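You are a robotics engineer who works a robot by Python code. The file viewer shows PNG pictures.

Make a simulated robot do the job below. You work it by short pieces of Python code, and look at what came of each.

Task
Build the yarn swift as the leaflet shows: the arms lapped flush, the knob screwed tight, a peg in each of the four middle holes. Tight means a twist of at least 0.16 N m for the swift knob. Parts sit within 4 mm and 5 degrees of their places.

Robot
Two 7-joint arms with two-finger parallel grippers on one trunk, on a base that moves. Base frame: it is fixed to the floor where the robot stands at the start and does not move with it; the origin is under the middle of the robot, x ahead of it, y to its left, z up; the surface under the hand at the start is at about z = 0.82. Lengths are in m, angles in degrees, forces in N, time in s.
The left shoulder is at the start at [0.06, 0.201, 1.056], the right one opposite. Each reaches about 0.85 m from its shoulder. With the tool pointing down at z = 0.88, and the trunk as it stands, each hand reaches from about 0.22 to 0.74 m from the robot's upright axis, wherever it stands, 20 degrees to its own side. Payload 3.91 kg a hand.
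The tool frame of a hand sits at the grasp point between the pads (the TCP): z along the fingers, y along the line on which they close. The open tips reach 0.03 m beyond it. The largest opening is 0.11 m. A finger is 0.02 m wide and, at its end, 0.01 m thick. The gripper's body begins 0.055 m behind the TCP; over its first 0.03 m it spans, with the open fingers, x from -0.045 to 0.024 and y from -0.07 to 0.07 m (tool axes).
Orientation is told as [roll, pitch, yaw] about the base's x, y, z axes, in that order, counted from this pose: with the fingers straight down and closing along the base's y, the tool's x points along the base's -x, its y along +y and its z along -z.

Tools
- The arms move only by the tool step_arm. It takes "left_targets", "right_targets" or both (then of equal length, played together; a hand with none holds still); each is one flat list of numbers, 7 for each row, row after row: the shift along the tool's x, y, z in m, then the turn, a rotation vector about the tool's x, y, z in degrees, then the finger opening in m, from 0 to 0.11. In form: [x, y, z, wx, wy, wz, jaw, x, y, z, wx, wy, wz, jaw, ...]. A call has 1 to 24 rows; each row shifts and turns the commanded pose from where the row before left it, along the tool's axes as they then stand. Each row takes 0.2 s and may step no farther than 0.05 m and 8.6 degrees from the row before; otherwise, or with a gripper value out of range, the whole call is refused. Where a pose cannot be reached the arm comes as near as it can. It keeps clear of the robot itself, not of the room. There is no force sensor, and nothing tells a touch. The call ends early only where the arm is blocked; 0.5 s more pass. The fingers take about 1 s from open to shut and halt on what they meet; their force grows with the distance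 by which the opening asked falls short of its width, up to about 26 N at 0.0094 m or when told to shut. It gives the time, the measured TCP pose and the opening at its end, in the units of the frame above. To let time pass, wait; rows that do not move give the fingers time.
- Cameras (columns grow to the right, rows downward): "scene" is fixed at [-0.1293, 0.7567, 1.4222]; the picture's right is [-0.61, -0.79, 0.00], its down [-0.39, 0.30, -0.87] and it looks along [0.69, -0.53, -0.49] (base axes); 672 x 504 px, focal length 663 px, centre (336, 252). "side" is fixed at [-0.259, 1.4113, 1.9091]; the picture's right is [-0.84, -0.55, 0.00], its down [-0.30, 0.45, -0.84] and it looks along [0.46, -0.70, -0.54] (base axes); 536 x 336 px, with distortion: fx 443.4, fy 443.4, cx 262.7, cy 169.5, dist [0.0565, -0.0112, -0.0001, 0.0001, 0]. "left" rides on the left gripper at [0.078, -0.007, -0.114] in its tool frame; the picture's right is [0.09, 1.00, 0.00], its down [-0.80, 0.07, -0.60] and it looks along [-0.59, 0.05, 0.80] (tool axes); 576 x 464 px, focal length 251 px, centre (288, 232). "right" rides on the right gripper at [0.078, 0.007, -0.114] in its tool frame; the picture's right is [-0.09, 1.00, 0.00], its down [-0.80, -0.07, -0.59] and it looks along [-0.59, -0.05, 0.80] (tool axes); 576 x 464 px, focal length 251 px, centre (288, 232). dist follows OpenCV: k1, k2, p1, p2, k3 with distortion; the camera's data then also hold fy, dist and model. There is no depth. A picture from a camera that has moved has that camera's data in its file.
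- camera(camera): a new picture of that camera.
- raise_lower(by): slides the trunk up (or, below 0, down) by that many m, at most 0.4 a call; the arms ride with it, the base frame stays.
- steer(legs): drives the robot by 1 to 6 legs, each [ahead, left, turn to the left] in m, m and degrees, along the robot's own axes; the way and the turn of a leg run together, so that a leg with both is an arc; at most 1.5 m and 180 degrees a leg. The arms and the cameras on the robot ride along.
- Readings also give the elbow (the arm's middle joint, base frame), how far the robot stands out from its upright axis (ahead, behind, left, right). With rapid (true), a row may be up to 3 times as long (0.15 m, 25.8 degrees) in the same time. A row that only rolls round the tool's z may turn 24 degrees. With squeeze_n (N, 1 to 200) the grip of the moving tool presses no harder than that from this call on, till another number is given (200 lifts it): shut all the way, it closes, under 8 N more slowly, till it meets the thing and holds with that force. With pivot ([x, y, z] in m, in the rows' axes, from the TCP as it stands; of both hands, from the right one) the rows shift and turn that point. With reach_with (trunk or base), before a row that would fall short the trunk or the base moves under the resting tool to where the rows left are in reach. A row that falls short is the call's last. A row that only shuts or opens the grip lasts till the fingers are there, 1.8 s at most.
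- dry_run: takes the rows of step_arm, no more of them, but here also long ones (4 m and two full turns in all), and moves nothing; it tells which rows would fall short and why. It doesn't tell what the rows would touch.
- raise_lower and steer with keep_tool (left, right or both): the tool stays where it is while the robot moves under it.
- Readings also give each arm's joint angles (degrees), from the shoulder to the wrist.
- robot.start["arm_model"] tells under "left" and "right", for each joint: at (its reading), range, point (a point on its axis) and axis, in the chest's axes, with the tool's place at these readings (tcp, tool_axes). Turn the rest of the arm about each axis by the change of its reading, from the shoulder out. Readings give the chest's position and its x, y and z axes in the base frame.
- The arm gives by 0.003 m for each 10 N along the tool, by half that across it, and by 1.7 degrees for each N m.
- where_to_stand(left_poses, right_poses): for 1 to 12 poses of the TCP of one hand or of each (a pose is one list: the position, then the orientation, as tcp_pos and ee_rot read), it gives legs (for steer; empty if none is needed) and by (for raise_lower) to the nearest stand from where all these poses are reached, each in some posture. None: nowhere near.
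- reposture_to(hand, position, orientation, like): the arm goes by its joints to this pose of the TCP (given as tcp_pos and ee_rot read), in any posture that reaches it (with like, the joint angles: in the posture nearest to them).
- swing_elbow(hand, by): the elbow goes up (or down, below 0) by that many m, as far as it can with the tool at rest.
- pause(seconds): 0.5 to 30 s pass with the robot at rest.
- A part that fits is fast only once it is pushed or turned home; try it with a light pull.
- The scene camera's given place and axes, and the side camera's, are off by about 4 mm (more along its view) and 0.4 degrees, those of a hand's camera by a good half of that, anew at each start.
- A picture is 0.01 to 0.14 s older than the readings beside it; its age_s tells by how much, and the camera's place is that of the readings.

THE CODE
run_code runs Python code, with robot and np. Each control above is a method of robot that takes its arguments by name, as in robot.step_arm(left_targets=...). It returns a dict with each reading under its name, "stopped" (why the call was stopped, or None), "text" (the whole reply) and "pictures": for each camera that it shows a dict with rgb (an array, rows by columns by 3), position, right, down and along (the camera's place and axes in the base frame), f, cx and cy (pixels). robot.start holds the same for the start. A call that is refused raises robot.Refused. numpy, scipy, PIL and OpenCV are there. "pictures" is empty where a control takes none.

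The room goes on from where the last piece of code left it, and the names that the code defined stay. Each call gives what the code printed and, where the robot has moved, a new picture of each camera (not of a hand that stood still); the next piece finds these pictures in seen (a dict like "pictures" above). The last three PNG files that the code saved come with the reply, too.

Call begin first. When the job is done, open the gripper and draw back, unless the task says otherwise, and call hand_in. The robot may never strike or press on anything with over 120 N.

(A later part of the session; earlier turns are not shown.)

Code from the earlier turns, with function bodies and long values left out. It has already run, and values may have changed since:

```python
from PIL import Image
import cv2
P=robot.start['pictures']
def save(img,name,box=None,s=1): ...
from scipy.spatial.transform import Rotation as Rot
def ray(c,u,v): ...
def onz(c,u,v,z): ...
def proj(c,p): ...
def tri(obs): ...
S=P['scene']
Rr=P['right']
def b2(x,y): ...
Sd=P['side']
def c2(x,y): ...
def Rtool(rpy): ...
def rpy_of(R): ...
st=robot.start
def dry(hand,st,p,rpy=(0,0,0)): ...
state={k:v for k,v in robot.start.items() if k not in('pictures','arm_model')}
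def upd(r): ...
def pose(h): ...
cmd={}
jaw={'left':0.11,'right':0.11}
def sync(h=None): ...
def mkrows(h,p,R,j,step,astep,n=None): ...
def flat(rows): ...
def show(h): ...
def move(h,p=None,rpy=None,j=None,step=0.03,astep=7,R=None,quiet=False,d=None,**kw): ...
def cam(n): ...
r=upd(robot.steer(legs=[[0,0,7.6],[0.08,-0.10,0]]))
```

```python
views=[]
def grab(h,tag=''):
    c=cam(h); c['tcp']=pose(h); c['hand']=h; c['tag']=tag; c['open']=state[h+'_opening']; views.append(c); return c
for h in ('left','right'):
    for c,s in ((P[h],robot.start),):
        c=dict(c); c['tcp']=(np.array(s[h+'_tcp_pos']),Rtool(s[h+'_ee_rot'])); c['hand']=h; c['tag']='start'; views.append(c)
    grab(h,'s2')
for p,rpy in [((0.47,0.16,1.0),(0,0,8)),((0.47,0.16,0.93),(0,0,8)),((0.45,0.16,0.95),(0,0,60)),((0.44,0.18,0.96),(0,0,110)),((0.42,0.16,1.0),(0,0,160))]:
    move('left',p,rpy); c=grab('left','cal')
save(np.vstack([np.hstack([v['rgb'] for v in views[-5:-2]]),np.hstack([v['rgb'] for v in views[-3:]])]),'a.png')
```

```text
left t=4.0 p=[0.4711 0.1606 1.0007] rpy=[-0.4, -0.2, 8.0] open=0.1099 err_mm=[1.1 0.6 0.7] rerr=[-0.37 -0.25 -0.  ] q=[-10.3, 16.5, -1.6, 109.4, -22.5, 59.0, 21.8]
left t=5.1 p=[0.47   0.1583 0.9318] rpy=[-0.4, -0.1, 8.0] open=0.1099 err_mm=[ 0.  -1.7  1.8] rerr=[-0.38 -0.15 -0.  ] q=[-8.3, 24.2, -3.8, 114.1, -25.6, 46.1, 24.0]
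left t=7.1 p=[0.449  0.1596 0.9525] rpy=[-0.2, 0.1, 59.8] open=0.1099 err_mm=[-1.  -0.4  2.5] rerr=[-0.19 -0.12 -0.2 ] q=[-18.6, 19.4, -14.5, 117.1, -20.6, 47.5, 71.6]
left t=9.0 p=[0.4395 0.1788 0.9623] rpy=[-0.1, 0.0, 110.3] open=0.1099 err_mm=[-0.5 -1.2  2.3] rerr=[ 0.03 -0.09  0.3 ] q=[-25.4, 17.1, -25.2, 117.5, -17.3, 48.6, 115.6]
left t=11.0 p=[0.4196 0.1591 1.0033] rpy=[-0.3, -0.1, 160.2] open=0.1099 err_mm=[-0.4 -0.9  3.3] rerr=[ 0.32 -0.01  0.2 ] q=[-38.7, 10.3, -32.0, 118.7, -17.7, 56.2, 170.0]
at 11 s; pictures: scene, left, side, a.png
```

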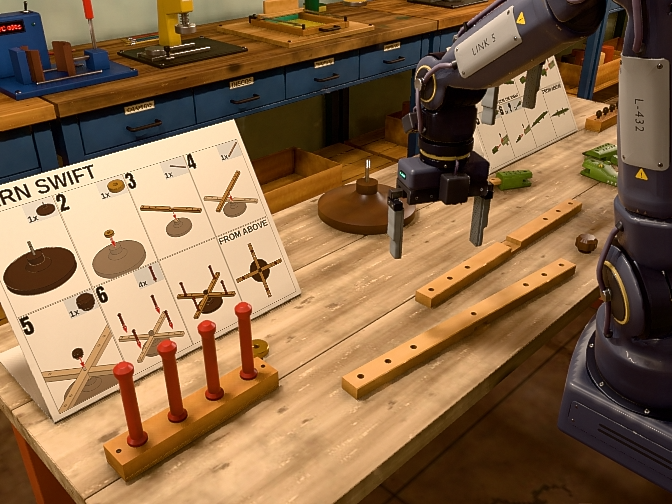

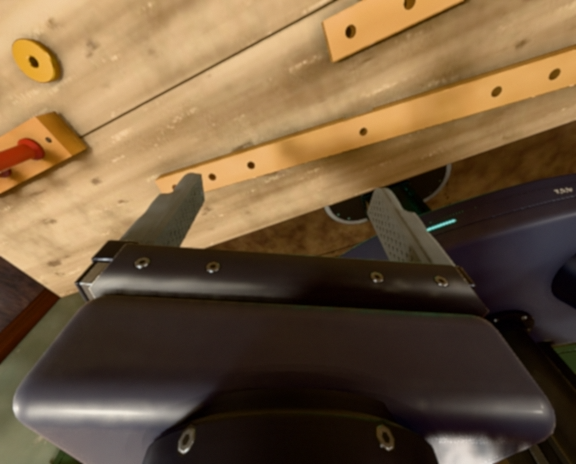

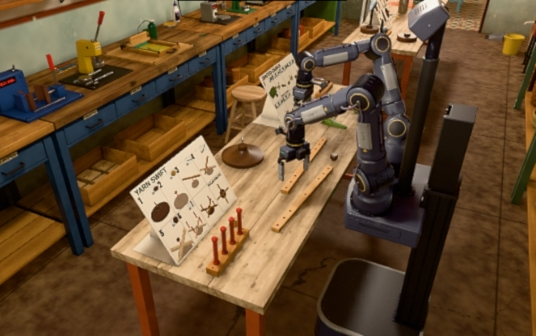

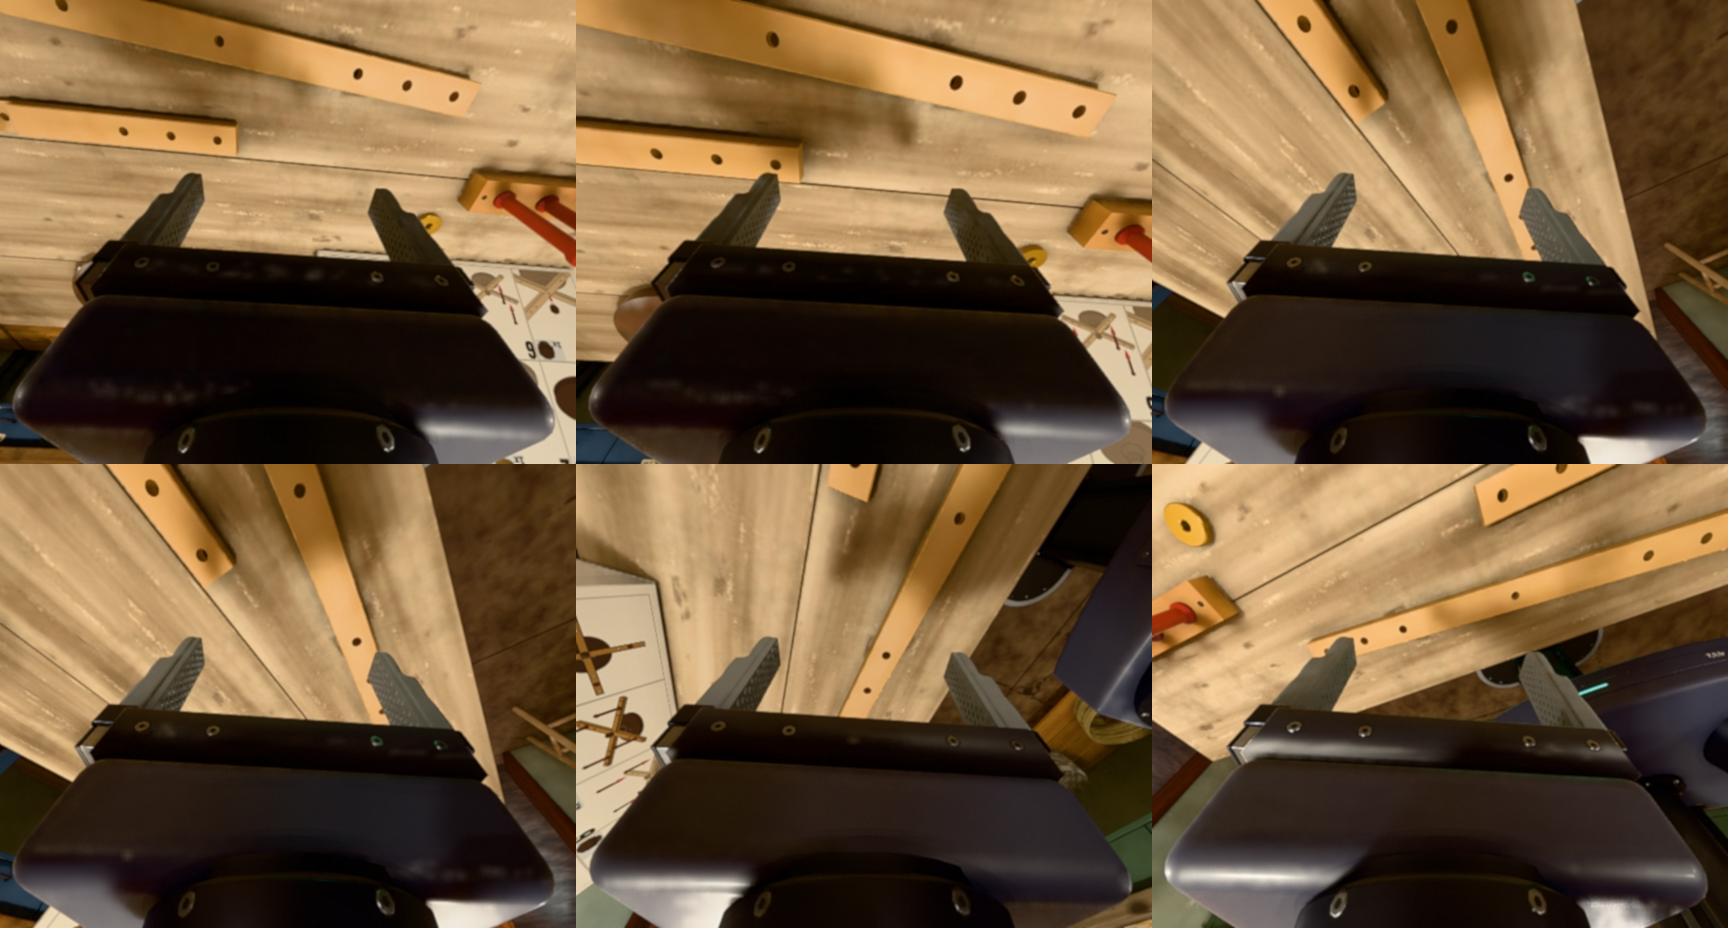

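```python
sync()
for p,rpy in [((0.40,0.16,0.93),(0,0,150)),((0.42,0.14,0.97),(-15,0,90)),((0.45,0.15,0.96),(0,15,10)),((0.47,0.12,0.97),(0,-15,0)),((0.45,0.10,0.96),(0,0,-50)),((0.44,0.10,0.96),(0,0,-100))]:
    move('left',p,rpy); c=grab('left','cal')
move('left',(0.47,0.25,1.08),(0,0,8)); grab('left','cal')
n0=len(views)
for p,rpy in [((0.52,-0.14,1.0),(0,0,8)),((0.50,-0.14,0.93),(0,0,8)),((0.50,-0.16,0.96),(0,15,0)),((0.52,-0.14,0.97),(0,-15,10)),((0.48,-0.12,0.96),(0,0,60)),((0.47,-0.10,0.96),(0,0,110)),((0.44,-0.14,0.97),(0,0,165))]:
    move('right',p,rpy); c=grab('right','cal')
save(np.vstack([np.hstack([v['rgb'] for v in views[-7:-4]]),np.hstack([v['rgb'] for v in views[-3:]])]),'a.png')
```

```text
left t=12.0 p=[0.4007 0.1591 0.9277] rpy=[0.1, 0.2, 150.1] open=0.1099 err_mm=[ 0.7 -0.9 -2.3] rerr=[-0.19 -0.12  0.1 ] q=[-32.3, 17.8, -31.5, 127.9, -17.4, 38.6, 158.3]
left t=14.1 p=[0.4196 0.1393 0.9698] rpy=[-15.0, 0.3, 89.5] open=0.1099 err_mm=[-0.4 -0.7 -0.2] rerr=[-0.3  0.  -0.5] q=[-32.6, 7.0, -23.0, 132.0, -31.6, 33.2, 114.8]
left t=17.3 p=[0.4489 0.1489 0.9587] rpy=[-0.4, 14.8, 9.4] open=0.1099 err_mm=[-1.1 -1.1 -1.3] rerr=[-0.35 -0.26 -0.5 ] q=[-12.3, 26.1, -7.4, 106.5, -15.2, 65.3, 18.4]
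left t=18.8 p=[0.4699 0.1198 0.9694] rpy=[-0.2, -15.0, -0.3] open=0.1099 err_mm=[-0.1 -0.2 -0.6] rerr=[-0.19  0.   -0.35] q=[-21.4, 15.4, -8.3, 123.0, -32.8, 35.2, 29.3]
left t=20.8 p=[0.4501 0.0994 0.9597] rpy=[0.1, -0.1, -50.3] open=0.1099 err_mm=[ 0.1 -0.6 -0.3] rerr=[-0.01 -0.14 -0.3 ] q=[-13.2, 21.4, 4.2, 117.0, -27.1, 50.9, -21.6]
left t=22.8 p=[0.4406 0.099  0.9583] rpy=[0.0, -0.3, -100.4] open=0.1099 err_mm=[ 0.6 -1.  -1.7] rerr=[-0.3   0.05 -0.4 ] q=[-5.2, 20.7, 13.5, 118.8, -30.6, 51.8, -68.2]
left t=26.6 p=[0.4711 0.2508 1.0785] rpy=[-0.4, -0.1, 7.8] open=0.1099 err_mm=[ 1.1  0.8 -1.5] rerr=[-0.38 -0.15 -0.2 ] q=[-2.8, 10.0, -3.8, 96.5, -19.8, 73.9, 4.7]
right t=27.8 p=[ 0.5212 -0.1408  1.0013] rpy=[-0.1, 0.1, 7.9] open=0.1098 err_mm=[ 1.2 -0.8  1.3] rerr=[-0.11  0.09 -0.1 ] q=[0.6, 27.3, 28.6, 104.4, -34.1, 65.4, 44.2]
right t=29.4 p=[ 0.5004 -0.1408  0.9306] rpy=[-0.1, 0.1, 7.9] open=0.1098 err_mm=[ 0.4 -0.8  0.6] rerr=[-0.11  0.09 -0.1 ] q=[1.1, 32.5, 25.9, 112.8, -41.2, 53.8, 51.3]
right t=30.6 p=[ 0.5021 -0.1615  0.9615] rpy=[0.3, 15.0, 0.3] open=0.1098 err_mm=[ 2.1 -1.5  1.5] rerr=[0.29 0.   0.22] q=[5.9, 33.6, 27.3, 102.7, -27.4, 70.5, 44.4]
right t=32.0 p=[ 0.5206 -0.1409  0.97  ] rpy=[-0.1, -14.8, 10.2] open=0.1098 err_mm=[ 0.6 -0.9  0. ] rerr=[-0.13  0.18  0.17] q=[-2.0, 23.8, 24.4, 117.5, -49.4, 45.7, 55.8]
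right t=34.4 p=[ 0.4804 -0.1209  0.9613] rpy=[0.1, -0.1, 60.0] open=0.1098 err_mm=[ 0.4 -0.9  1.3] rerr=[0.14 0.04 0.  ] q=[4.6, 31.6, 37.4, 113.3, -42.2, 60.1, 5.7]
right t=36.4 p=[ 0.4707 -0.1017  0.9605] rpy=[0.0, 0.1, 110.1] open=0.1098 err_mm=[ 0.7 -1.7  0.5] rerr=[-0.09 -0.03  0.1 ] q=[7.7, 36.7, 47.2, 113.0, -48.1, 64.6, -35.7]
right t=38.4 p=[ 0.4407 -0.141   0.9724] rpy=[0.0, 0.0, 165.1] open=0.1098 err_mm=[ 0.7 -1.   2.4] rerr=[0.  0.  0.1] q=[23.6, 34.2, 63.3, 121.3, -50.4, 68.3, -88.3]
at 38 s; pictures: scene, right, left, side, a.png
```

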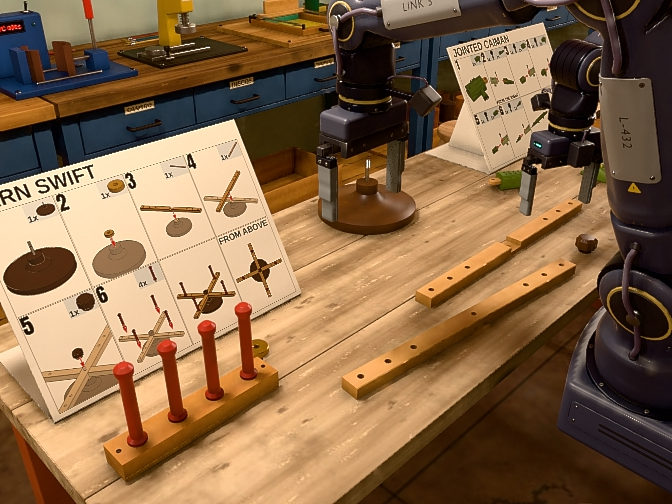

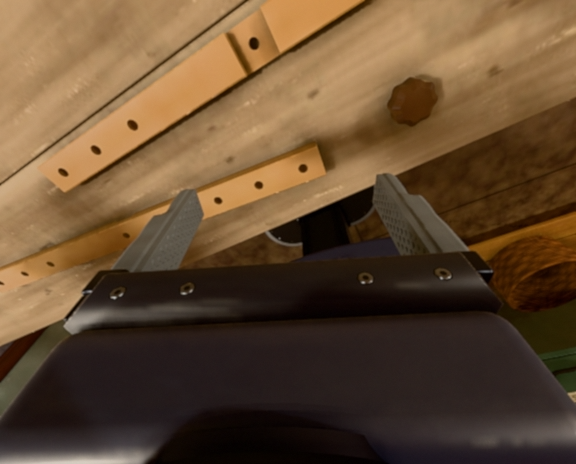

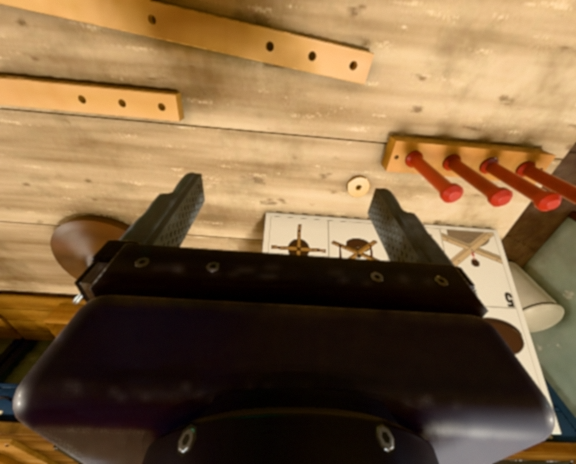

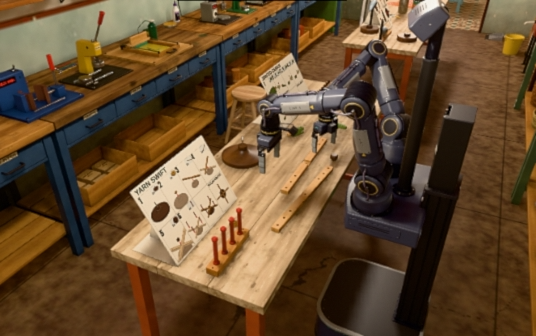

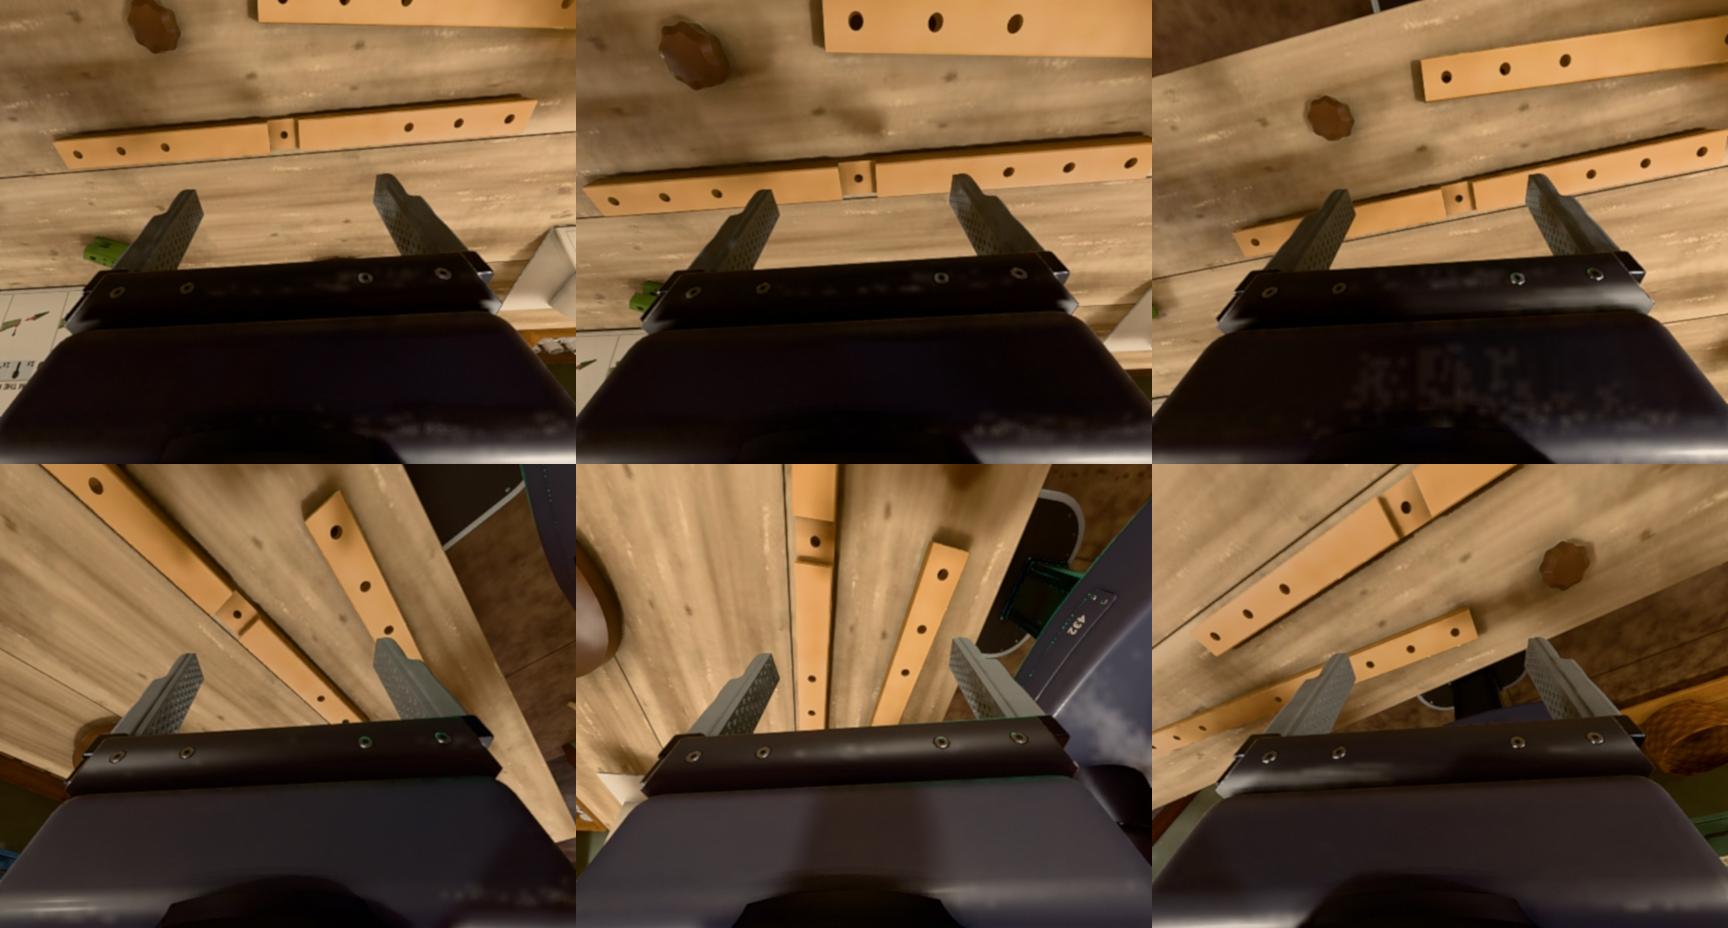

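```python
from scipy import ndimage as ndi
from scipy.optimize import least_squares
def Rc(c): 
    M=np.stack([c['right'],c['down'],c['along']],1); U,_,Vt=np.linalg.svd(M); return U@Vt
mount={}
for h in ('left','right'):
    vs=[v for v in views if v['hand']==h]
    t=np.array([v['tcp'][1].T@(v['position']-v['tcp'][0]) for v in vs])
    Rm=Rot.from_matrix([v['tcp'][1].T@Rc(v) for v in vs])
    mount[h]=(t.mean(0),Rm.mean().as_matrix()); print(h,t.mean(0),t.std(0),np.degrees((Rm*Rm.mean().inv()).as_rotvec().std(0)));print(mount[h][1])
def findhole(c,uv,rad,search=7):
    img=c['rgb'].astype(float); g=img[...,0]
    H,W=g.shape; u,v=uv
    w=int(rad*2+search+3); x0,y0=int(u)-w,int(v)-w
    if not(rad+2<u<W-rad-2 and rad+2<v<H-rad-2): return None
    xa,ya=max(x0,0),max(y0,0); sub=g[ya:y0+2*w+1,xa:x0+2*w+1]
    yy,xx=np.mgrid[ya:ya+sub.shape[0],xa:xa+sub.shape[1]]+0.5
    resp=ndi.gaussian_filter(sub,rad*0.55)-ndi.gaussian_filter(sub,rad*1.3)
    resp[(xx-u)**2+(yy-v)**2>search**2]=1e9
    i=np.unravel_index(resp.argmin(),resp.shape); cu,cv=xx[i],yy[i]
    for it in range(2):
        d=np.hypot(xx-cu,yy-cv); ring=(d>rad*1.45+1)&(d<rad*1.45+2.6)
        bg=np.median(sub[ring]); fg=np.percentile(sub[d<max(rad*0.6,1.2)],70)
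        if bg<140 or bg-fg<45: return None
        m=np.clip((bg-sub)/(bg-fg),0,1); m=np.clip((m-0.25)/0.5,0,1)*(d<rad*1.45+1)
        cu,cv=(m*xx).sum()/m.sum(),(m*yy).sum()/m.sum()
    if np.percentile(sub[ring],4)<bg-0.35*(bg-fg): return None
    if cu<rad+1 or cv<rad+1 or cu>W-rad-1: return None
    return np.array([cu,cv]),np.sqrt(m.sum()/np.pi)
offs=np.array([-.23,-.19,-.15,0,.15,.19,.23])
def armholes(cx,cy,ang,z,offs=offs): return np.array([[cx+o*np.cos(ang),cy+o*np.sin(ang),z] for o in offs])
HU=armholes(0.4022,0.080,np.arctan2(0.4583,-0.0152),0.8425); HL=armholes(0.519,-0.1427,np.arctan2(0.4546,-0.0582),0.8425); HL[3,2]-=0.01
X0=np.vstack([HU,HL]); obs=[]
allv=views+[dict(S,hand='scene')]
for i,c in enumerate(allv):
    for k,X in enumerate(X0):
        z=(X-c['position'])@c['along']
        if z<0.05: continue
        uv=proj(c,X); 
        if c['hand']!='scene' and uv[1]>250: continue
        f=findhole(c,uv,0.0045*c['f']/z)
        if f is not None: obs.append((i,k,f[0],f[1]*z/c['f']))
print(len(obs),np.bincount([o[0] for o in obs]))
def mkcam(c,Rm,pm):
    d=dict(c); d['position']=pm; d['right'],d['down'],d['along']=Rm.T; return d
def camof(c,he,dn=None):
    R=Rc(c); p=c['position']
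    if c['hand']!='scene' and dn is not None:
        pt=c['tcp'][0]; dR=Rot.from_rotvec(dn[3:]).as_matrix(); p=pt+dn[:3]+dR@(p-pt); R=dR@R
    return mkcam(c,R@Rot.from_rotvec(he[3:6]).as_matrix(),p+R@he[:3])
nv=len(views); names=['left','right','scene']
def unpack(x): return x[:18].reshape(3,6),x[18:18+42].reshape(14,3),x[60:].reshape(nv,6)
def res(x):
    he,dX,dn=unpack(x); X=X0+dX; out=[]
    cs=[camof(c,he[names.index(c['hand'])],dn[i] if i<nv else None) for i,c in enumerate(allv)]
    for i,k,uv,_ in obs: out+=list((proj(cs[i],X[k])-uv)/0.3)
    return np.concatenate([out,(he/np.array([[.003]*3+[.005]*3,[.003]*3+[.005]*3,[.005]*3+[.007]*3])).ravel(),(dn/np.array([.0005]*3+[.002]*3)).ravel()])
sol=least_squares(res,np.zeros(60+6*nv),x_scale=0.001,loss='soft_l1',max_nfev=15)
he,dX,dn=unpack(sol.x); X=X0+dX
rr=sol.fun[:2*len(obs)].reshape(-1,2)*0.3
print('rms px',rr.std(0),np.sort(np.linalg.norm(rr,axis=1))[-8:])
cov=np.linalg.inv(sol.jac.T@sol.jac); sd=np.sqrt(np.diag(cov))
for i,n in enumerate(names): print(n,he[i,:3]*1000,np.degrees(he[i,3:]),'sd',sd[6*i:6*i+3]*1000,np.degrees(sd[6*i+3:6*i+6]))
print(X); print(np.linalg.norm(np.diff(X,axis=0),axis=1)); print('dn',dn[:,:3].std(0)*1000,np.degrees(dn[:,3:].std(0)))
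```

```text
left [ 0.0778 -0.0073 -0.1138] [0.001  0.0008 0.0006] [0.0936 0.0788 0.0967]
[[ 0.088  -0.8007 -0.5925]
 [ 0.9961  0.0706  0.0526]
 [-0.0002 -0.5948  0.8039]]
right [ 0.0766  0.0064 -0.1144] [0.0012 0.0007 0.0009] [0.0417 0.0495 0.0667]
[[-0.0875 -0.801  -0.5923]
 [ 0.9962 -0.0705 -0.0519]
 [-0.0002 -0.5945  0.8041]]
85 [ 5  4  9  4  4  3  2  1  2  1  2  3  2  2  3  5  4  6  5  3  2  1  2 10]
rms px [0.8303 0.2922] [0.4525 0.4559 0.5144 0.5746 0.6308 0.9006 4.2688 6.6642]
Traceback (most recent call last):
  File "code8", line 63, in <module>
    cov=np.linalg.inv(sol.jac.T@sol.jac); sd=np.sqrt(np.diag(cov))
numpy.linalg.LinAlgError: Singular matrix
at 38 s; pictures: none, as the robot has not moved
```

```python
r=robot.camera(camera='right'); print(r.keys()); print(r['text'])
for i in range(3):
    c=cam('right'); print(c['position'],c['along'],c['right'],state['right_tcp_pos'],state['right_ee_rot'],state['time'])
for i in range(3):
    r=upd(robot.pause(seconds=0.5)); c=cam('right'); print(c['position'],c['along'],state['right_tcp_pos'],state['right_ee_rot'],state['left_tcp_pos'],state['time'])
print(views[-1]['position'],views[-1]['tcp'][0])
for v in views: print(v['hand'],(v['tcp'][1].T@(v['position']-v['tcp'][0]))*1000, np.degrees(Rot.from_matrix(mount[v['hand']][1].T@v['tcp'][1].T@Rc(v)).as_rotvec()))
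```

```text
dict_keys(['stopped', 'text', 'taken', 'pictures'])
taken
[ 0.5155 -0.1674  1.0855] [-0.5585  0.2027 -0.8044] [-0.3412 -0.94   -0.0001] [0.4407, -0.141, 0.9724] [0.0, 0.0, 165.1] 38.4
[ 0.5155 -0.1674  1.0855] [-0.5585  0.2027 -0.8044] [-0.3412 -0.94   -0.0001] [0.4407, -0.141, 0.9724] [0.0, 0.0, 165.1] 38.4
[ 0.5155 -0.1674  1.0855] [-0.5585  0.2027 -0.8044] [-0.3412 -0.94   -0.0001] [0.4407, -0.141, 0.9724] [0.0, 0.0, 165.1] 38.4
[ 0.5155 -0.1672  1.0855] [-0.5583  0.2041 -0.8042] [0.4408, -0.1407, 0.9724] [0.1, 0.0, 165.0] [0.4711, 0.2504, 1.0784] 38.9
[ 0.515  -0.1672  1.086 ] [-0.5582  0.2043 -0.8042] [0.4403, -0.1406, 0.9729] [0.1, -0.1, 164.9] [0.4711, 0.2504, 1.0784] 39.4
[ 0.5136 -0.1684  1.0862] [-0.559   0.2049 -0.8034] [0.4403, -0.1406, 0.9729] [0.1, -0.1, 164.9] [0.4711, 0.2504, 1.0784] 39.9
[ 0.5155 -0.1674  1.0855] [ 0.4407 -0.141   0.9724]
left [  79.7851   -7.9389 -113.8609] [-0.039  -0.0445 -0.0821]
left [  77.5776   -7.8191 -114.0954] [-0.1203 -0.0432 -0.0567]
right [  76.7111    7.4647 -113.5534] [-0.0767 -0.0317 -0.0013]
right [  75.1597    6.6788 -114.969 ] [ 0.0264  0.0649 -0.1289]
left [  79.4859   -8.055  -114.9247] [0.1075 0.0125 0.0147]
left [  77.5155   -6.2277 -113.1947] [-0.083   0.1251  0.0859]
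left [  78.6733   -7.3106 -114.138 ] [ 0.0077  0.1362 -0.086 ]
left [  76.8441   -6.7449 -113.5884] [-0.001   0.0223  0.1536]
left [  78.2079   -6.2902 -113.5053] [ 0.0508 -0.0231  0.1587]
left [  77.1965   -6.4706 -114.3427] [-0.0934 -0.0129 -0.0055]
left [  76.776    -7.9336 -113.2035] [ 0.0487 -0.1598 -0.0824]
left [  76.5875   -6.1206 -113.772 ] [ 0.0467 -0.0054 -0.0206]
left [  77.8048   -8.7441 -113.5787] [-0.0191  0.0044 -0.1115]
left [  77.0701   -7.3949 -114.1478] [-0.1193  0.0432 -0.0238]
left [  77.4645   -7.3119 -114.4072] [ 0.1043  0.1725 -0.0395]
left [  78.5964   -7.1517 -112.5902] [ 0.1093 -0.2273  0.0951]
right [  76.4135    7.1453 -114.3795] [-0.0118 -0.0369 -0.0062]
right [  76.565     5.3455 -116.1761] [ 0.0373 -0.0238 -0.0073]
right [  78.3633    6.9375 -113.6573] [-0.0507  0.076  -0.0509]
right [  75.2444    5.9467 -114.2205] [-0.0355  0.065   0.0765]
right [  76.1198    5.7888 -114.4231] [ 0.0942 -0.001   0.0507]
right [  75.8849    6.1862 -115.2677] [-0.0129 -0.0842  0.0533]
right [  79.0732    6.2788 -113.1   ] [ 0.0295 -0.0284  0.0142]
at 40 s; pictures: scene, side
```

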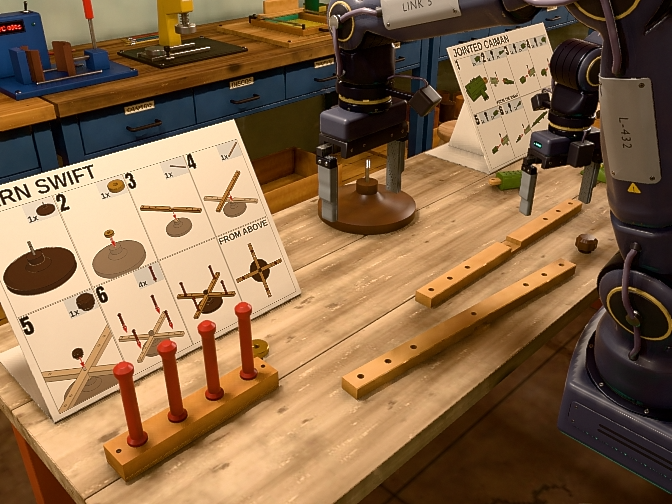

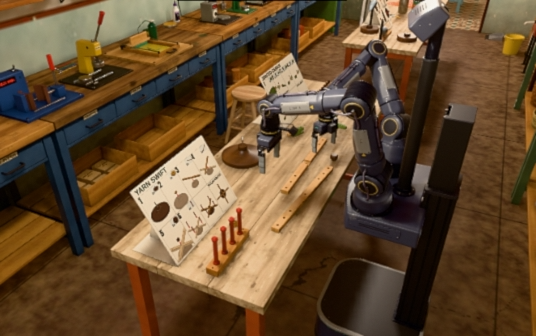

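```python
mount={'left':(np.array([0.078,-0.007,-0.114]),mount['left'][1]),'right':(np.array([0.078,0.007,-0.114]),mount['right'][1])}
def toolpose(c):
    # mean of TCP reading and camera reading
    t,Rm=mount[c['hand']]; R2=Rc(c)@Rm.T
    R=Rot.from_matrix([c['tcp'][1],R2]).mean().as_matrix()
    return 0.5*(c['tcp'][0]+c['position']-R2@t),R
HE={n:np.zeros(6) for n in names}
def camof(c,he=None,dn=None):
    if he is None: he=HE[c['hand']]
    if c['hand']=='scene': R=Rc(c); p=c['position']
    else:
        if 'tp' not in c: c['tp']=toolpose(c)
        pt,Rt=c['tp']; t,Rm=mount[c['hand']]
        if dn is not None: pt=pt+dn[:3]; Rt=Rot.from_rotvec(dn[3:]).as_matrix()@Rt
        p=pt+Rt@t; R=Rt@Rm
    return mkcam(c,R@Rot.from_rotvec(he[3:6]).as_matrix(),p+R@he[:3])
def findhole(c,uv,rad,search=7):
    img=c['rgb'].astype(float); g=img[...,0]
    H,W=g.shape; u,v=uv
    w=int(rad*2.2+search+4); x0,y0=int(u)-w,int(v)-w
    if not(rad+2<u<W-rad-2 and rad+2<v<H-rad-2): return None
    xa,ya=max(x0,0),max(y0,0); sub=g[ya:y0+2*w+1,xa:x0+2*w+1]
    yy,xx=np.mgrid[ya:ya+sub.shape[0],xa:xa+sub.shape[1]]+0.5
    resp=ndi.gaussian_filter(sub,rad*0.55)-ndi.gaussian_filter(sub,rad*1.3)
    resp[(xx-u)**2+(yy-v)**2>search**2]=1e9
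    i=np.unravel_index(resp.argmin(),resp.shape); cu,cv=xx[i],yy[i]
    d=np.hypot(xx-cu,yy-cv); ring=(d>rad*1.3+1)&(d<rad*1.3+2.6)
    bg=np.median(sub[ring]); fg=np.percentile(sub[d<max(rad*0.6,1.2)],70)
    if bg<120 or bg-fg<40: return None
    lab,n=ndi.label(sub<(bg+fg)/2); l=lab[i]
    if l==0: return None
    mk=lab==l
    if mk.sum()>2*np.pi*rad**2 or mk[0].any() or mk[-1].any() or mk[:,0].any() or mk[:,-1].any(): return None
    m=np.clip((bg-sub)/(bg-fg),0,1); m=np.clip((m-0.25)/0.5,0,1)*ndi.binary_dilation(mk,iterations=1)
    cu,cv=(m*xx).sum()/m.sum(),(m*yy).sum()/m.sum()
    return np.array([cu,cv]),np.sqrt(m.sum()/np.pi)
def model(a):
    o=np.array([-a[8],-a[9],-a[10],0,a[10],a[9],a[8]])
    U=armholes(a[0],a[1],a[2],a[6],o); Lw=armholes(a[3],a[4],a[5],a[6],o); Lw[3,2]-=a[7]
    return np.vstack([U,Lw])
a0=np.array([0.4022,0.080,np.arctan2(0.4583,-0.0152),0.519,-0.1427,np.arctan2(0.4546,-0.0582),0.8425,0.01,.23,.19,.15])
def unpack(x): return x[:18].reshape(3,6),x[18:29],x[29:].reshape(nv,6)
def res(x):
    he,da,dn=unpack(x); X=model(a0+da); out=[]
    cs=[camof(c,he[names.index(c['hand'])],dn[i] if i<nv else None) for i,c in enumerate(allv)]
    for i,k,uv,_ in obs: out+=list((proj(cs[i],X[k])-uv)/0.25)
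    return np.concatenate([out,(he/np.array([[.003]*3+[.005]*3,[.003]*3+[.005]*3,[.005]*3+[.007]*3])).ravel(),(dn/np.array([.0005]*3+[.0012]*3)).ravel()])
x=np.zeros(29+6*nv)
for it in range(2):
    he,da,dn=unpack(x); X=model(a0+da); obs=[]
    for i,c in enumerate(allv):
        cc=camof(c,he[names.index(c['hand'])],dn[i] if i<nv else None)
        for k in range(14):
            z=(X[k]-cc['position'])@cc['along']
            if z<0.05: continue
            uv=proj(cc,X[k])
            if c['hand']!='scene' and uv[1]>245: continue
            f=findhole(c,uv,0.0045*c['f']/z,search=7 if it==0 else 3)
            if f is not None and (it==0 or np.linalg.norm(f[0]-uv)<1.5): obs.append((i,k,f[0],f[1]*z/c['f']))
    sol=least_squares(res,x,x_scale=0.001,loss='soft_l1',max_nfev=12); x=sol.x
    print(len(obs),np.bincount([o[0] for o in obs]))
he,da,dn=unpack(x); X=model(a0+da)
rr=sol.fun[:2*len(obs)].reshape(-1,2)*0.25
print('rms px',rr.std(0),np.sort(np.linalg.norm(rr,axis=1))[-8:])
cov=np.linalg.inv(sol.jac.T@sol.jac); sd=np.sqrt(np.diag(cov))
for i,n in enumerate(names): print(n,he[i,:3]*1000,np.degrees(he[i,3:]),'sd',sd[6*i:6*i+3]*1000,np.degrees(sd[6*i+3:6*i+6])); HE[n]=he[i].copy()
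print(a0+da,sd[18:29]); print('dn',dn[:,:3].std(0)*1000,np.degrees(dn[:,3:].std(0))); print(np.round(dn[:,:3]*1000,1))
```

```text
93 [ 6  4  9  4  4  4  2  1  2  1  2  3  3  3  3  5  4  5  5  3  3  2  4 11]
111 [6 5 9 5 5 5 3 2 4 1 2 5 4 3 3 5 5 7 6 5 3 3 6 9]
rms px [0.0879 0.0808] [0.2139 0.2158 0.221  0.2546 0.2552 0.2592 0.2801 0.4869]
Traceback (most recent call last):
  File "code10", line 66, in <module>
    cov=np.linalg.inv(sol.jac.T@sol.jac); sd=np.sqrt(np.diag(cov))
numpy.linalg.LinAlgError: Singular matrix
at 40 s; pictures: none, as the robot has not moved
```

```python
cov=np.linalg.pinv(sol.jac.T@sol.jac); sd=np.sqrt(np.diag(cov))
for i,n in enumerate(names): print(n,he[i,:3]*1000,np.degrees(he[i,3:]),'sd',sd[6*i:6*i+3]*1000,np.degrees(sd[6*i+3:6*i+6])); HE[n]=he[i].copy()
print(a0+da,sd[18:29]); print('dn',dn[:,:3].std(0)*1000,np.degrees(dn[:,3:].std(0))); print(np.round(dn[:,:3]*1000,1))
print(np.bincount([o[1] for o in obs]))
def ortho(c,x0,x1,y0,y1,z,res=0.0005):
    # picture with +x up, +y left
    xs=np.arange(x1,x0,-res); ys=np.arange(y1,y0,-res); XX,YY=np.meshgrid(xs,ys,indexing='ij')
    uv=proj(c,np.stack([XX,YY,np.full_like(XX,z)],-1)).astype(np.float32)-0.5
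    return cv2.remap(c['rgb'],uv[...,0],uv[...,1],cv2.INTER_CUBIC)
ims=[ortho(camof(views[i],dn=dn[i]),0.47,0.57,-0.19,-0.09,(a0+da)[6],0.00025) for i in (17,20,21,22)]
save(np.hstack(ims),'a.png')
```

```text
left [-0.8967  2.6355 -4.0679] [ 0.043   0.1198 -0.0546] sd [0.326  0.8176 0.9437] [0.1118 0.0603 0.067 ]
right [1.8529 0.3589 2.6027] [-0.0836 -0.0328 -0.2015] sd [0.3792 0.8643 0.9729] [0.1308 0.0587 0.0627]
scene [ 4.1736  1.1578 -0.3369] [-0.0885 -0.3921 -0.2681] sd [2.283  2.3287 2.6034] [0.1345 0.1274 0.1374]
[ 0.4042  0.0803  1.609   0.5231 -0.1437  1.7052  0.8397  0.01    0.2299
  0.1799  0.1444] [0.0002 0.0002 0.0011 0.0003 0.0003 0.0012 0.0011 0.0003 0.0002 0.0002
 0.    ]
dn [0.3821 0.3138 0.3897] [0.0327 0.0148 0.031 ]
[[ 0.3  0.  -0.1]
 [-0.  -0.2  0.4]
 [ 0.7 -0.5 -0.3]
 [-0.2 -0.1 -0.8]
 [-0.3  0.1  0.3]
 [-0.1  0.3 -0.2]
 [ 0.3 -0.2 -0.1]
 [ 0.5 -0.5 -0.1]
 [ 0.  -0.1 -0.7]
 [-0.4 -0.   0.1]
 [-0.1  0.4 -0.2]
 [ 0.3 -0.1  0.4]
 [ 0.4  0.5  0. ]
 [-0.7 -0.1 -0.1]
 [ 0.1  0.8 -0.2]
 [ 0.3  0.   0.4]
 [-0.5 -0.  -0.1]
 [ 0.6  0.2  0.5]
 [-0.1 -0.1  0.3]
 [-0.5  0.2  0.6]
 [-0.1 -0.4 -0.2]
 [ 0.2  0.3  0.4]
 [-0.5 -0.5 -0.8]]
[ 7  9  0 15  0 11  7  7  6  0 12  0 17 20]
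at 40 s; pictures: a.png
```

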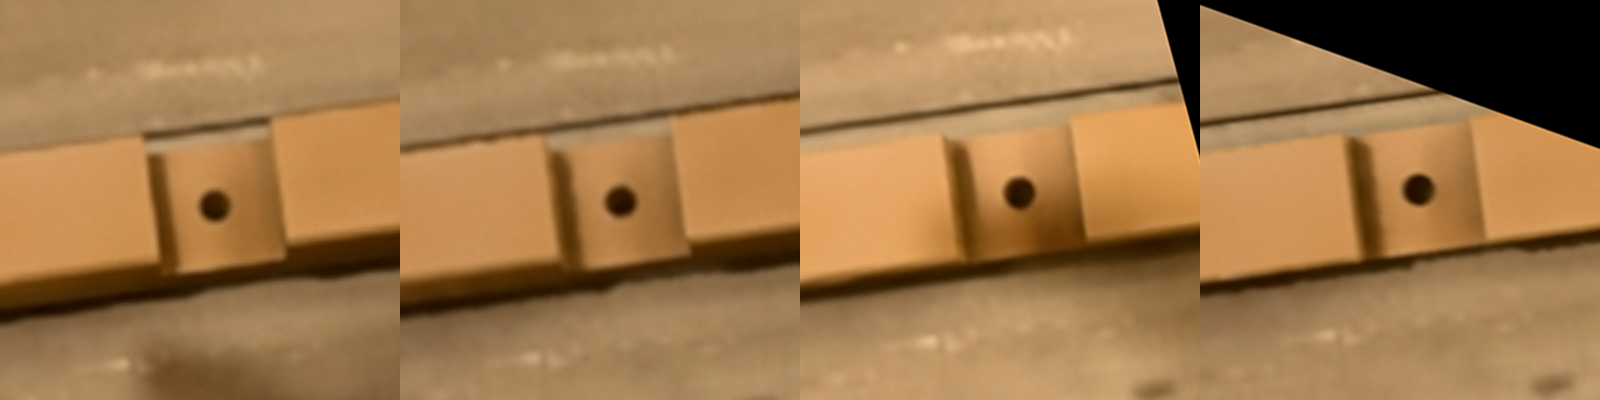

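```python
a0=a0+da; a0[10]=0.13; x[18:29]=0
def redetect(x):
    global obs
    he,da,dn=unpack(x); X=model(a0+da); obs=[]
    for i,c in enumerate(allv):
        cc=camof(c,he[names.index(c['hand'])],dn[i] if i<nv else None)
        for k in range(14):
            z=(X[k]-cc['position'])@cc['along']
            if z<0.05: continue
            uv=proj(cc,X[k])
            if c['hand']!='scene' and uv[1]>245: continue
            f=findhole(c,uv,0.0045*c['f']/z,search=3)
            if f is not None and np.linalg.norm(f[0]-uv)<1.8: obs.append((i,k,f[0],f[1]*z/c['f']))
for it in range(2):
    redetect(x); sol=least_squares(res,x,x_scale=0.001,loss='soft_l1',max_nfev=12); x=sol.x
he,da,dn=unpack(x); X=model(a0+da)
rr=sol.fun[:2*len(obs)].reshape(-1,2)*0.25
print(len(obs),'rms px',rr.std(0),np.sort(np.linalg.norm(rr,axis=1))[-8:])
cov=np.linalg.pinv(sol.jac.T@sol.jac); sd=np.sqrt(np.diag(cov))
for i,n in enumerate(names): print(n,he[i,:3]*1000,np.degrees(he[i,3:]),'sd',sd[6*i:6*i+3]*1000,np.degrees(sd[6*i+3:6*i+6])); HE[n]=he[i].copy()
print(a0+da,sd[18:29]); print('dn',dn[:,:3].std(0)*1000,np.degrees(dn[:,3:].std(0)))
for i in range(nv): views[i]['dn']=dn[i].copy()
ARM=a0+da
def toolcam(h):
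    t,Rm=mount[h]; he=HE[h]; return dict(f=250.6,cx=288.,cy=232.,position=t+Rm@he[:3],**dict(zip(('right','down','along'),(Rm@Rot.from_rotvec(he[3:]).as_matrix()).T)))
from PIL import ImageDraw
def overlay(c,cc,pts,box,s,lines=(),col=(0,255,0)):
    im=Image.fromarray(c['rgb']).crop(box); im=im.resize((int(im.width*s),int(im.height*s)),Image.BICUBIC); d=ImageDraw.Draw(im)
    for p in pts:
        u,v=(proj(cc,p)-box[:2])*s; d.ellipse([u-2,v-2,u+2,v+2],outline=col)
    for l in lines:
        uv=(proj(cc,np.array(l))-box[:2])*s; d.line([tuple(q) for q in uv],fill=col)
    return np.array(im)
ims=[]
for h,i in (('left',5),('right',20)):
    tc=toolcam(h); print(h,tc['position'])
    ls=[[(sx*.01,sy*.055,z) for sx,z in ((1,-0.02),(1,.03),(-1,.03),(-1,-.02))] for sy in(-1,1)]
    ims.append(overlay(views[i if h=='right' else 6],tc,[],(120,150,460,290),4,ls))
save(np.vstack(ims),'a.png')
```

```text
159 rms px [0.0851 0.0801] [0.2251 0.2313 0.2325 0.2474 0.2485 0.2632 0.3651 0.508 ]
left [-0.8718  2.7668 -4.0064] [ 0.0722  0.1178 -0.0689] sd [0.2963 0.769  0.9075] [0.0956 0.056  0.0624]
right [1.8434 0.2714 2.5603] [-0.1082 -0.0245 -0.2039] sd [0.3589 0.771  0.9293] [0.0968 0.055  0.0605]
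scene [ 5.0888  1.3084 -0.9629] [-0.069  -0.444  -0.2372] sd [2.0984 2.1198 2.4203] [0.12   0.1171 0.1258]
[ 0.4042  0.0803  1.6091  0.5231 -0.1436  1.7055  0.8398  0.01    0.2299
  0.1799  0.1299] [0.0002 0.0002 0.0011 0.0003 0.0003 0.0011 0.0011 0.0002 0.0002 0.0002
 0.0001]
dn [0.3829 0.323  0.4055] [0.0315 0.0155 0.0319]
left [ 0.0781 -0.0079 -0.1189]
right [ 0.0761  0.0087 -0.1121]
at 40 s; pictures: a.png
```

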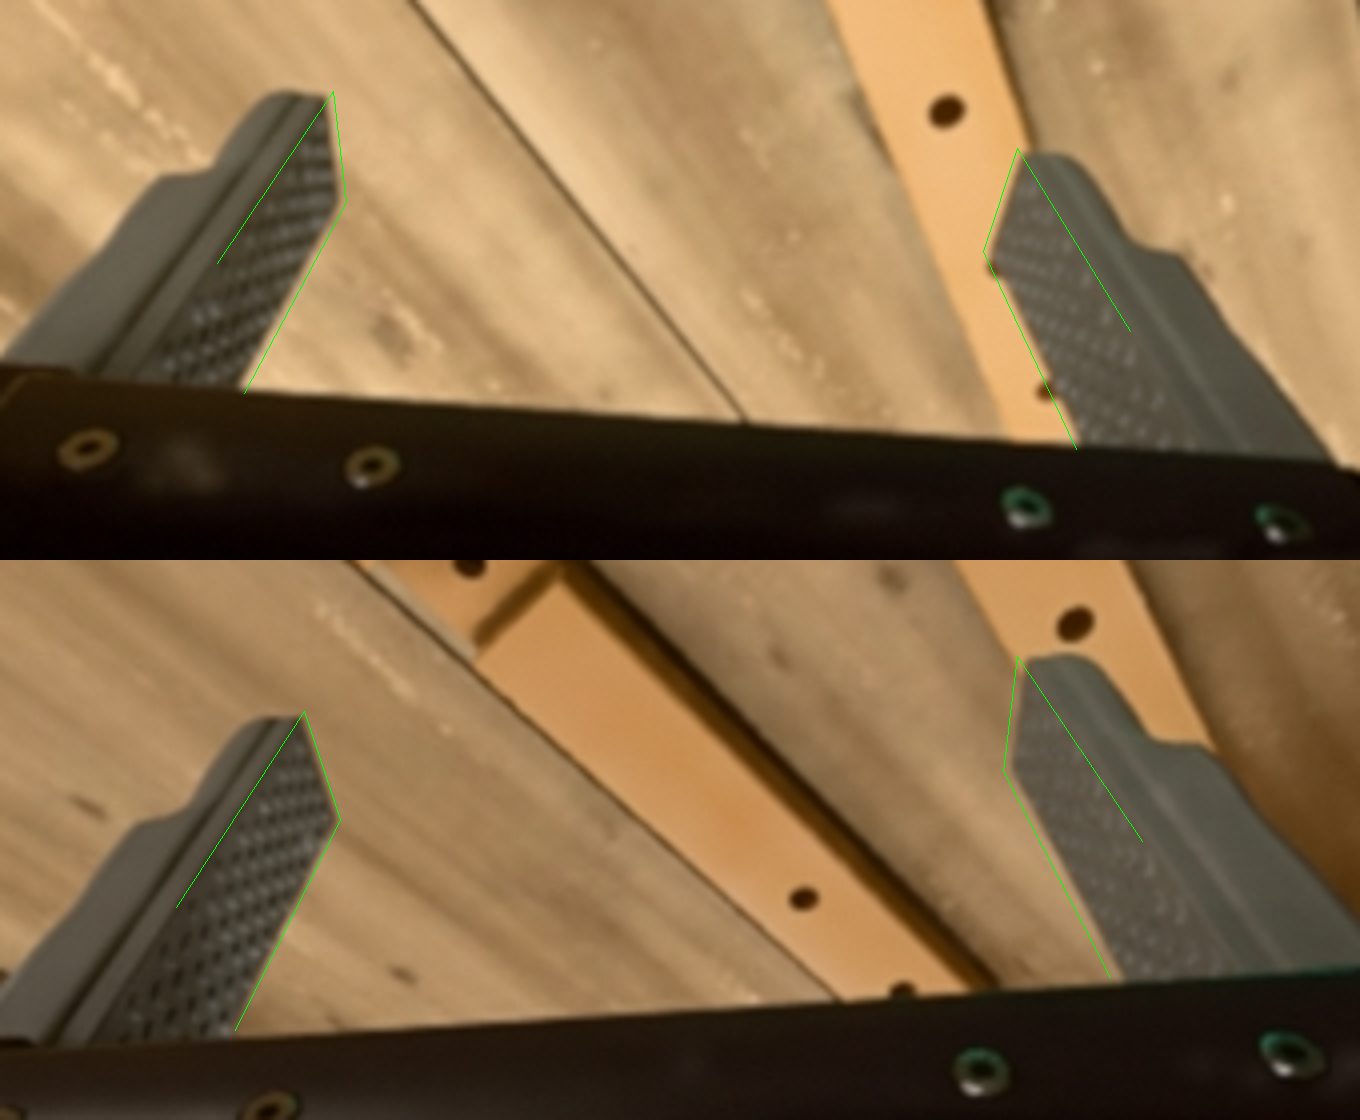

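```python
def C(v): return camof(v,dn=v.get('dn'))
nn=np.array([np.cos(np.radians(7.6)),np.sin(np.radians(7.6)),0]); tt=np.array([-nn[1],nn[0],0])
c=C(views[21]); c8=C(views[8])
print('table edge n',[onz(c,u,v,0.82)@nn for u,v in [(473,2),(430,100)]])
for z in (0.80,0.81,0.82): print(z,'torso lower front edge n',[onz(c,u,v,z)@nn for u,v in [(560,35),(480,145)]],[onz(c8,u,v,z)@nn for u,v in [(540,178),(470,200)]])
print('robot n,t',np.array([*state['robot x, y, heading'][:2],0])@nn,np.array([*state['robot x, y, heading'][:2],0])@tt)
save(views[21]['rgb'],'a.png',(300,0,576,300),3)
ims=[ortho(C(views[i]),0.515,0.575,0.345,0.405,0.828,0.0002) for i in (0,4,8,15)]
ims2=[ortho(C(views[i]),0.40,0.46,-0.285,-0.225,0.848,0.0002) for i in (16,17,18,22)]
save(np.vstack([np.hstack([i[:299,:299] for i in ims]),np.hstack([i[:299,:299] for i in ims2])]),'b.png')
```

```text
table edge n [np.float64(0.32846039220108725), np.float64(0.3297222910007661)]
0.8 torso lower front edge n [np.float64(0.23232324912612315), np.float64(0.24572227096014712)] [np.float64(0.24529612817323893), np.float64(0.24419214665159253)]
0.81 torso lower front edge n [np.float64(0.24069645256268102), np.float64(0.2536058962363625)] [np.float64(0.25352708626023057), np.float64(0.252457474534779)]
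0.82 torso lower front edge n [np.float64(0.24906965599923894), np.float64(0.2614895215125778)] [np.float64(0.2617580443472222), np.float64(0.26072280241796547)]
robot n,t 0.07887264212136469 -0.0992028544185858
at 40 s; pictures: a.png, b.png
```

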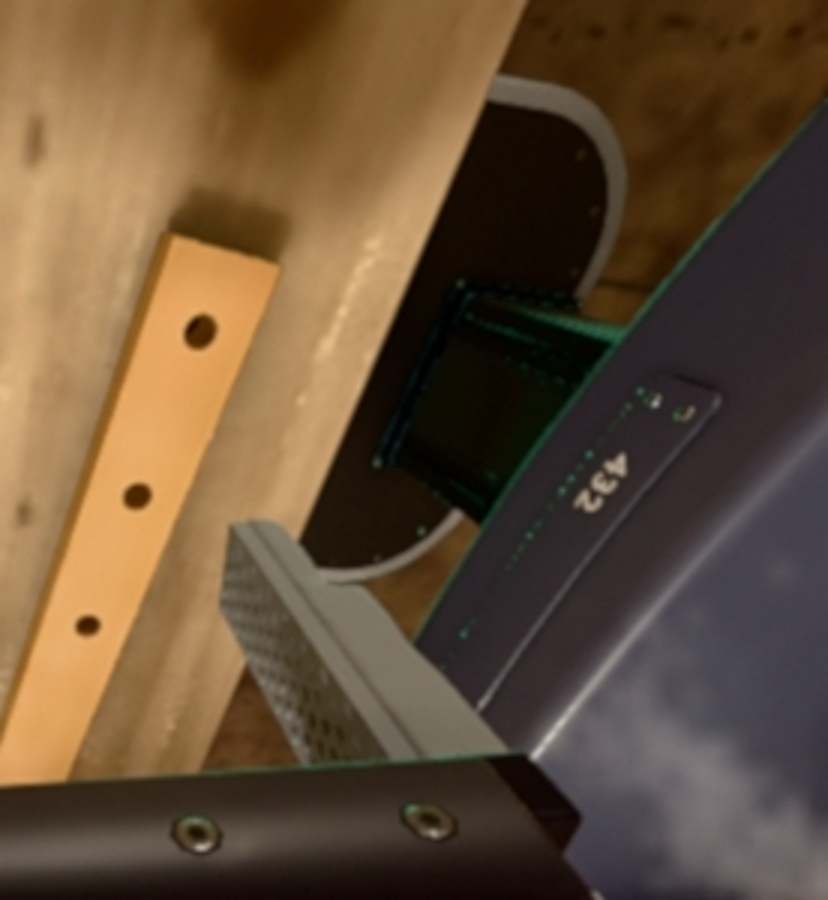

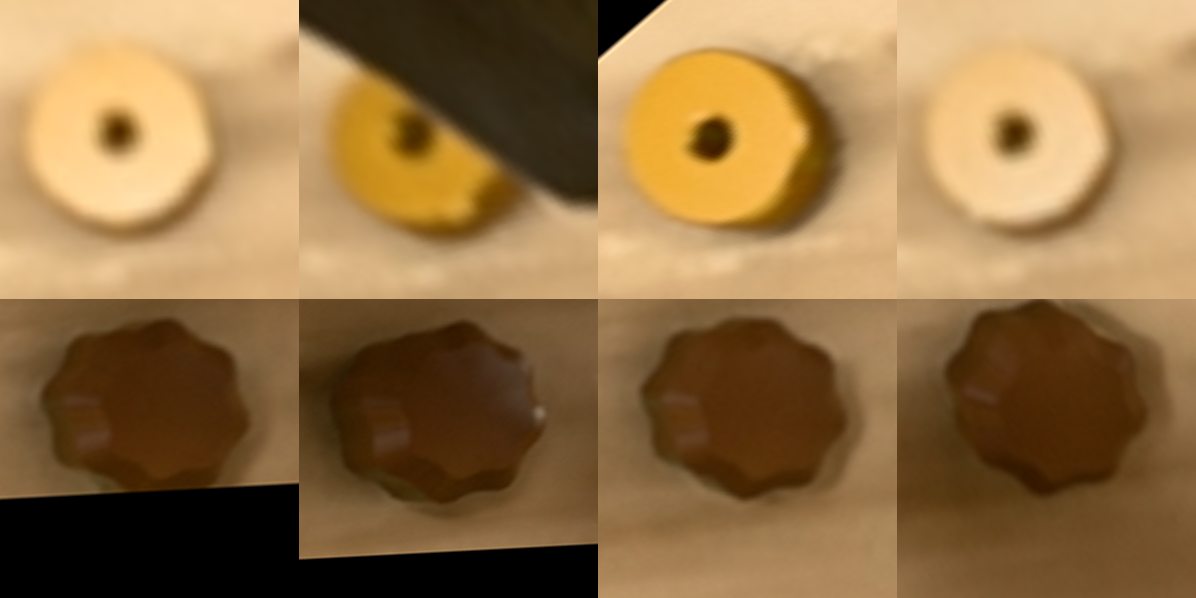

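```python
SC=camof(dict(S,hand='scene'))
def redblob(c,uv): return uv
v0,v1,v15=C(views[0]),C(views[1]),C(views[15])
for (a,b),l,l1,l15 in [((973,785),(428,188),(467,168),(452,193)),((827,858),(476,186),(513,173),(499,197)),((668,937),(524,185),(559,177),(548,202))]:
    print(tri([(SC,a/4,110+b/4),(v0,*l),(v1,*l1),(v15,*l15)]))
print('leaflet bottom',onz(SC,301,294,0.822),onz(SC,55,422,0.822),onz(v1,279,197,0.822),onz(v1,503,213,0.822))
sync()
move('right',(0.52,-0.25,1.05),(0,0,8))
move('left',(0.53,0.36,1.06),(0,0,140),j=0.06); c=grab('left','washer')
move('left',(0.548,0.382,1.0),(0,0,140)); c=grab('left','washer')
```

```text
(array([0.4795, 0.4308, 0.9555]), array([0.0018, 0.0006, 0.0011, 0.001 ]))
(array([0.4728, 0.485 , 0.9549]), array([0.0019, 0.0015, 0.001 , 0.0018]))
(array([0.4657, 0.5395, 0.9555]), array([0.0015, 0.0009, 0.0011, 0.0011]))
leaflet bottom [0.6321 0.2442 0.822 ] [0.5771 0.6594 0.822 ] [0.6315 0.2435 0.822 ] [0.5729 0.6596 0.822 ]
right t=44.9 p=[ 0.5202 -0.2504  1.0487] rpy=[0.0, 0.1, 8.2] open=0.1098 err_mm=[ 0.2 -0.4 -1.3] rerr=[-0.01  0.1   0.2 ] q=[22.2, 13.7, 36.7, 105.1, -29.3, 71.5, 24.7]
left t=49.2 p=[0.5295 0.36   1.0591] rpy=[0.1, 0.1, 140.1] open=0.0599 err_mm=[-0.5  0.  -0.9] rerr=[-0.14 -0.01  0.1 ] q=[-3.7, 25.0, -25.9, 75.9, -8.3, 74.6, 114.9]
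left t=50.2 p=[0.547  0.3818 0.998 ] rpy=[0.0, 0.1, 139.9] open=0.0599 err_mm=[-1.  -0.2 -2. ] rerr=[-0.06 -0.08 -0.1 ] q=[1.8, 32.2, -25.5, 74.8, -5.4, 67.7, 111.3]
at 50 s; pictures: scene, right, left, side
```

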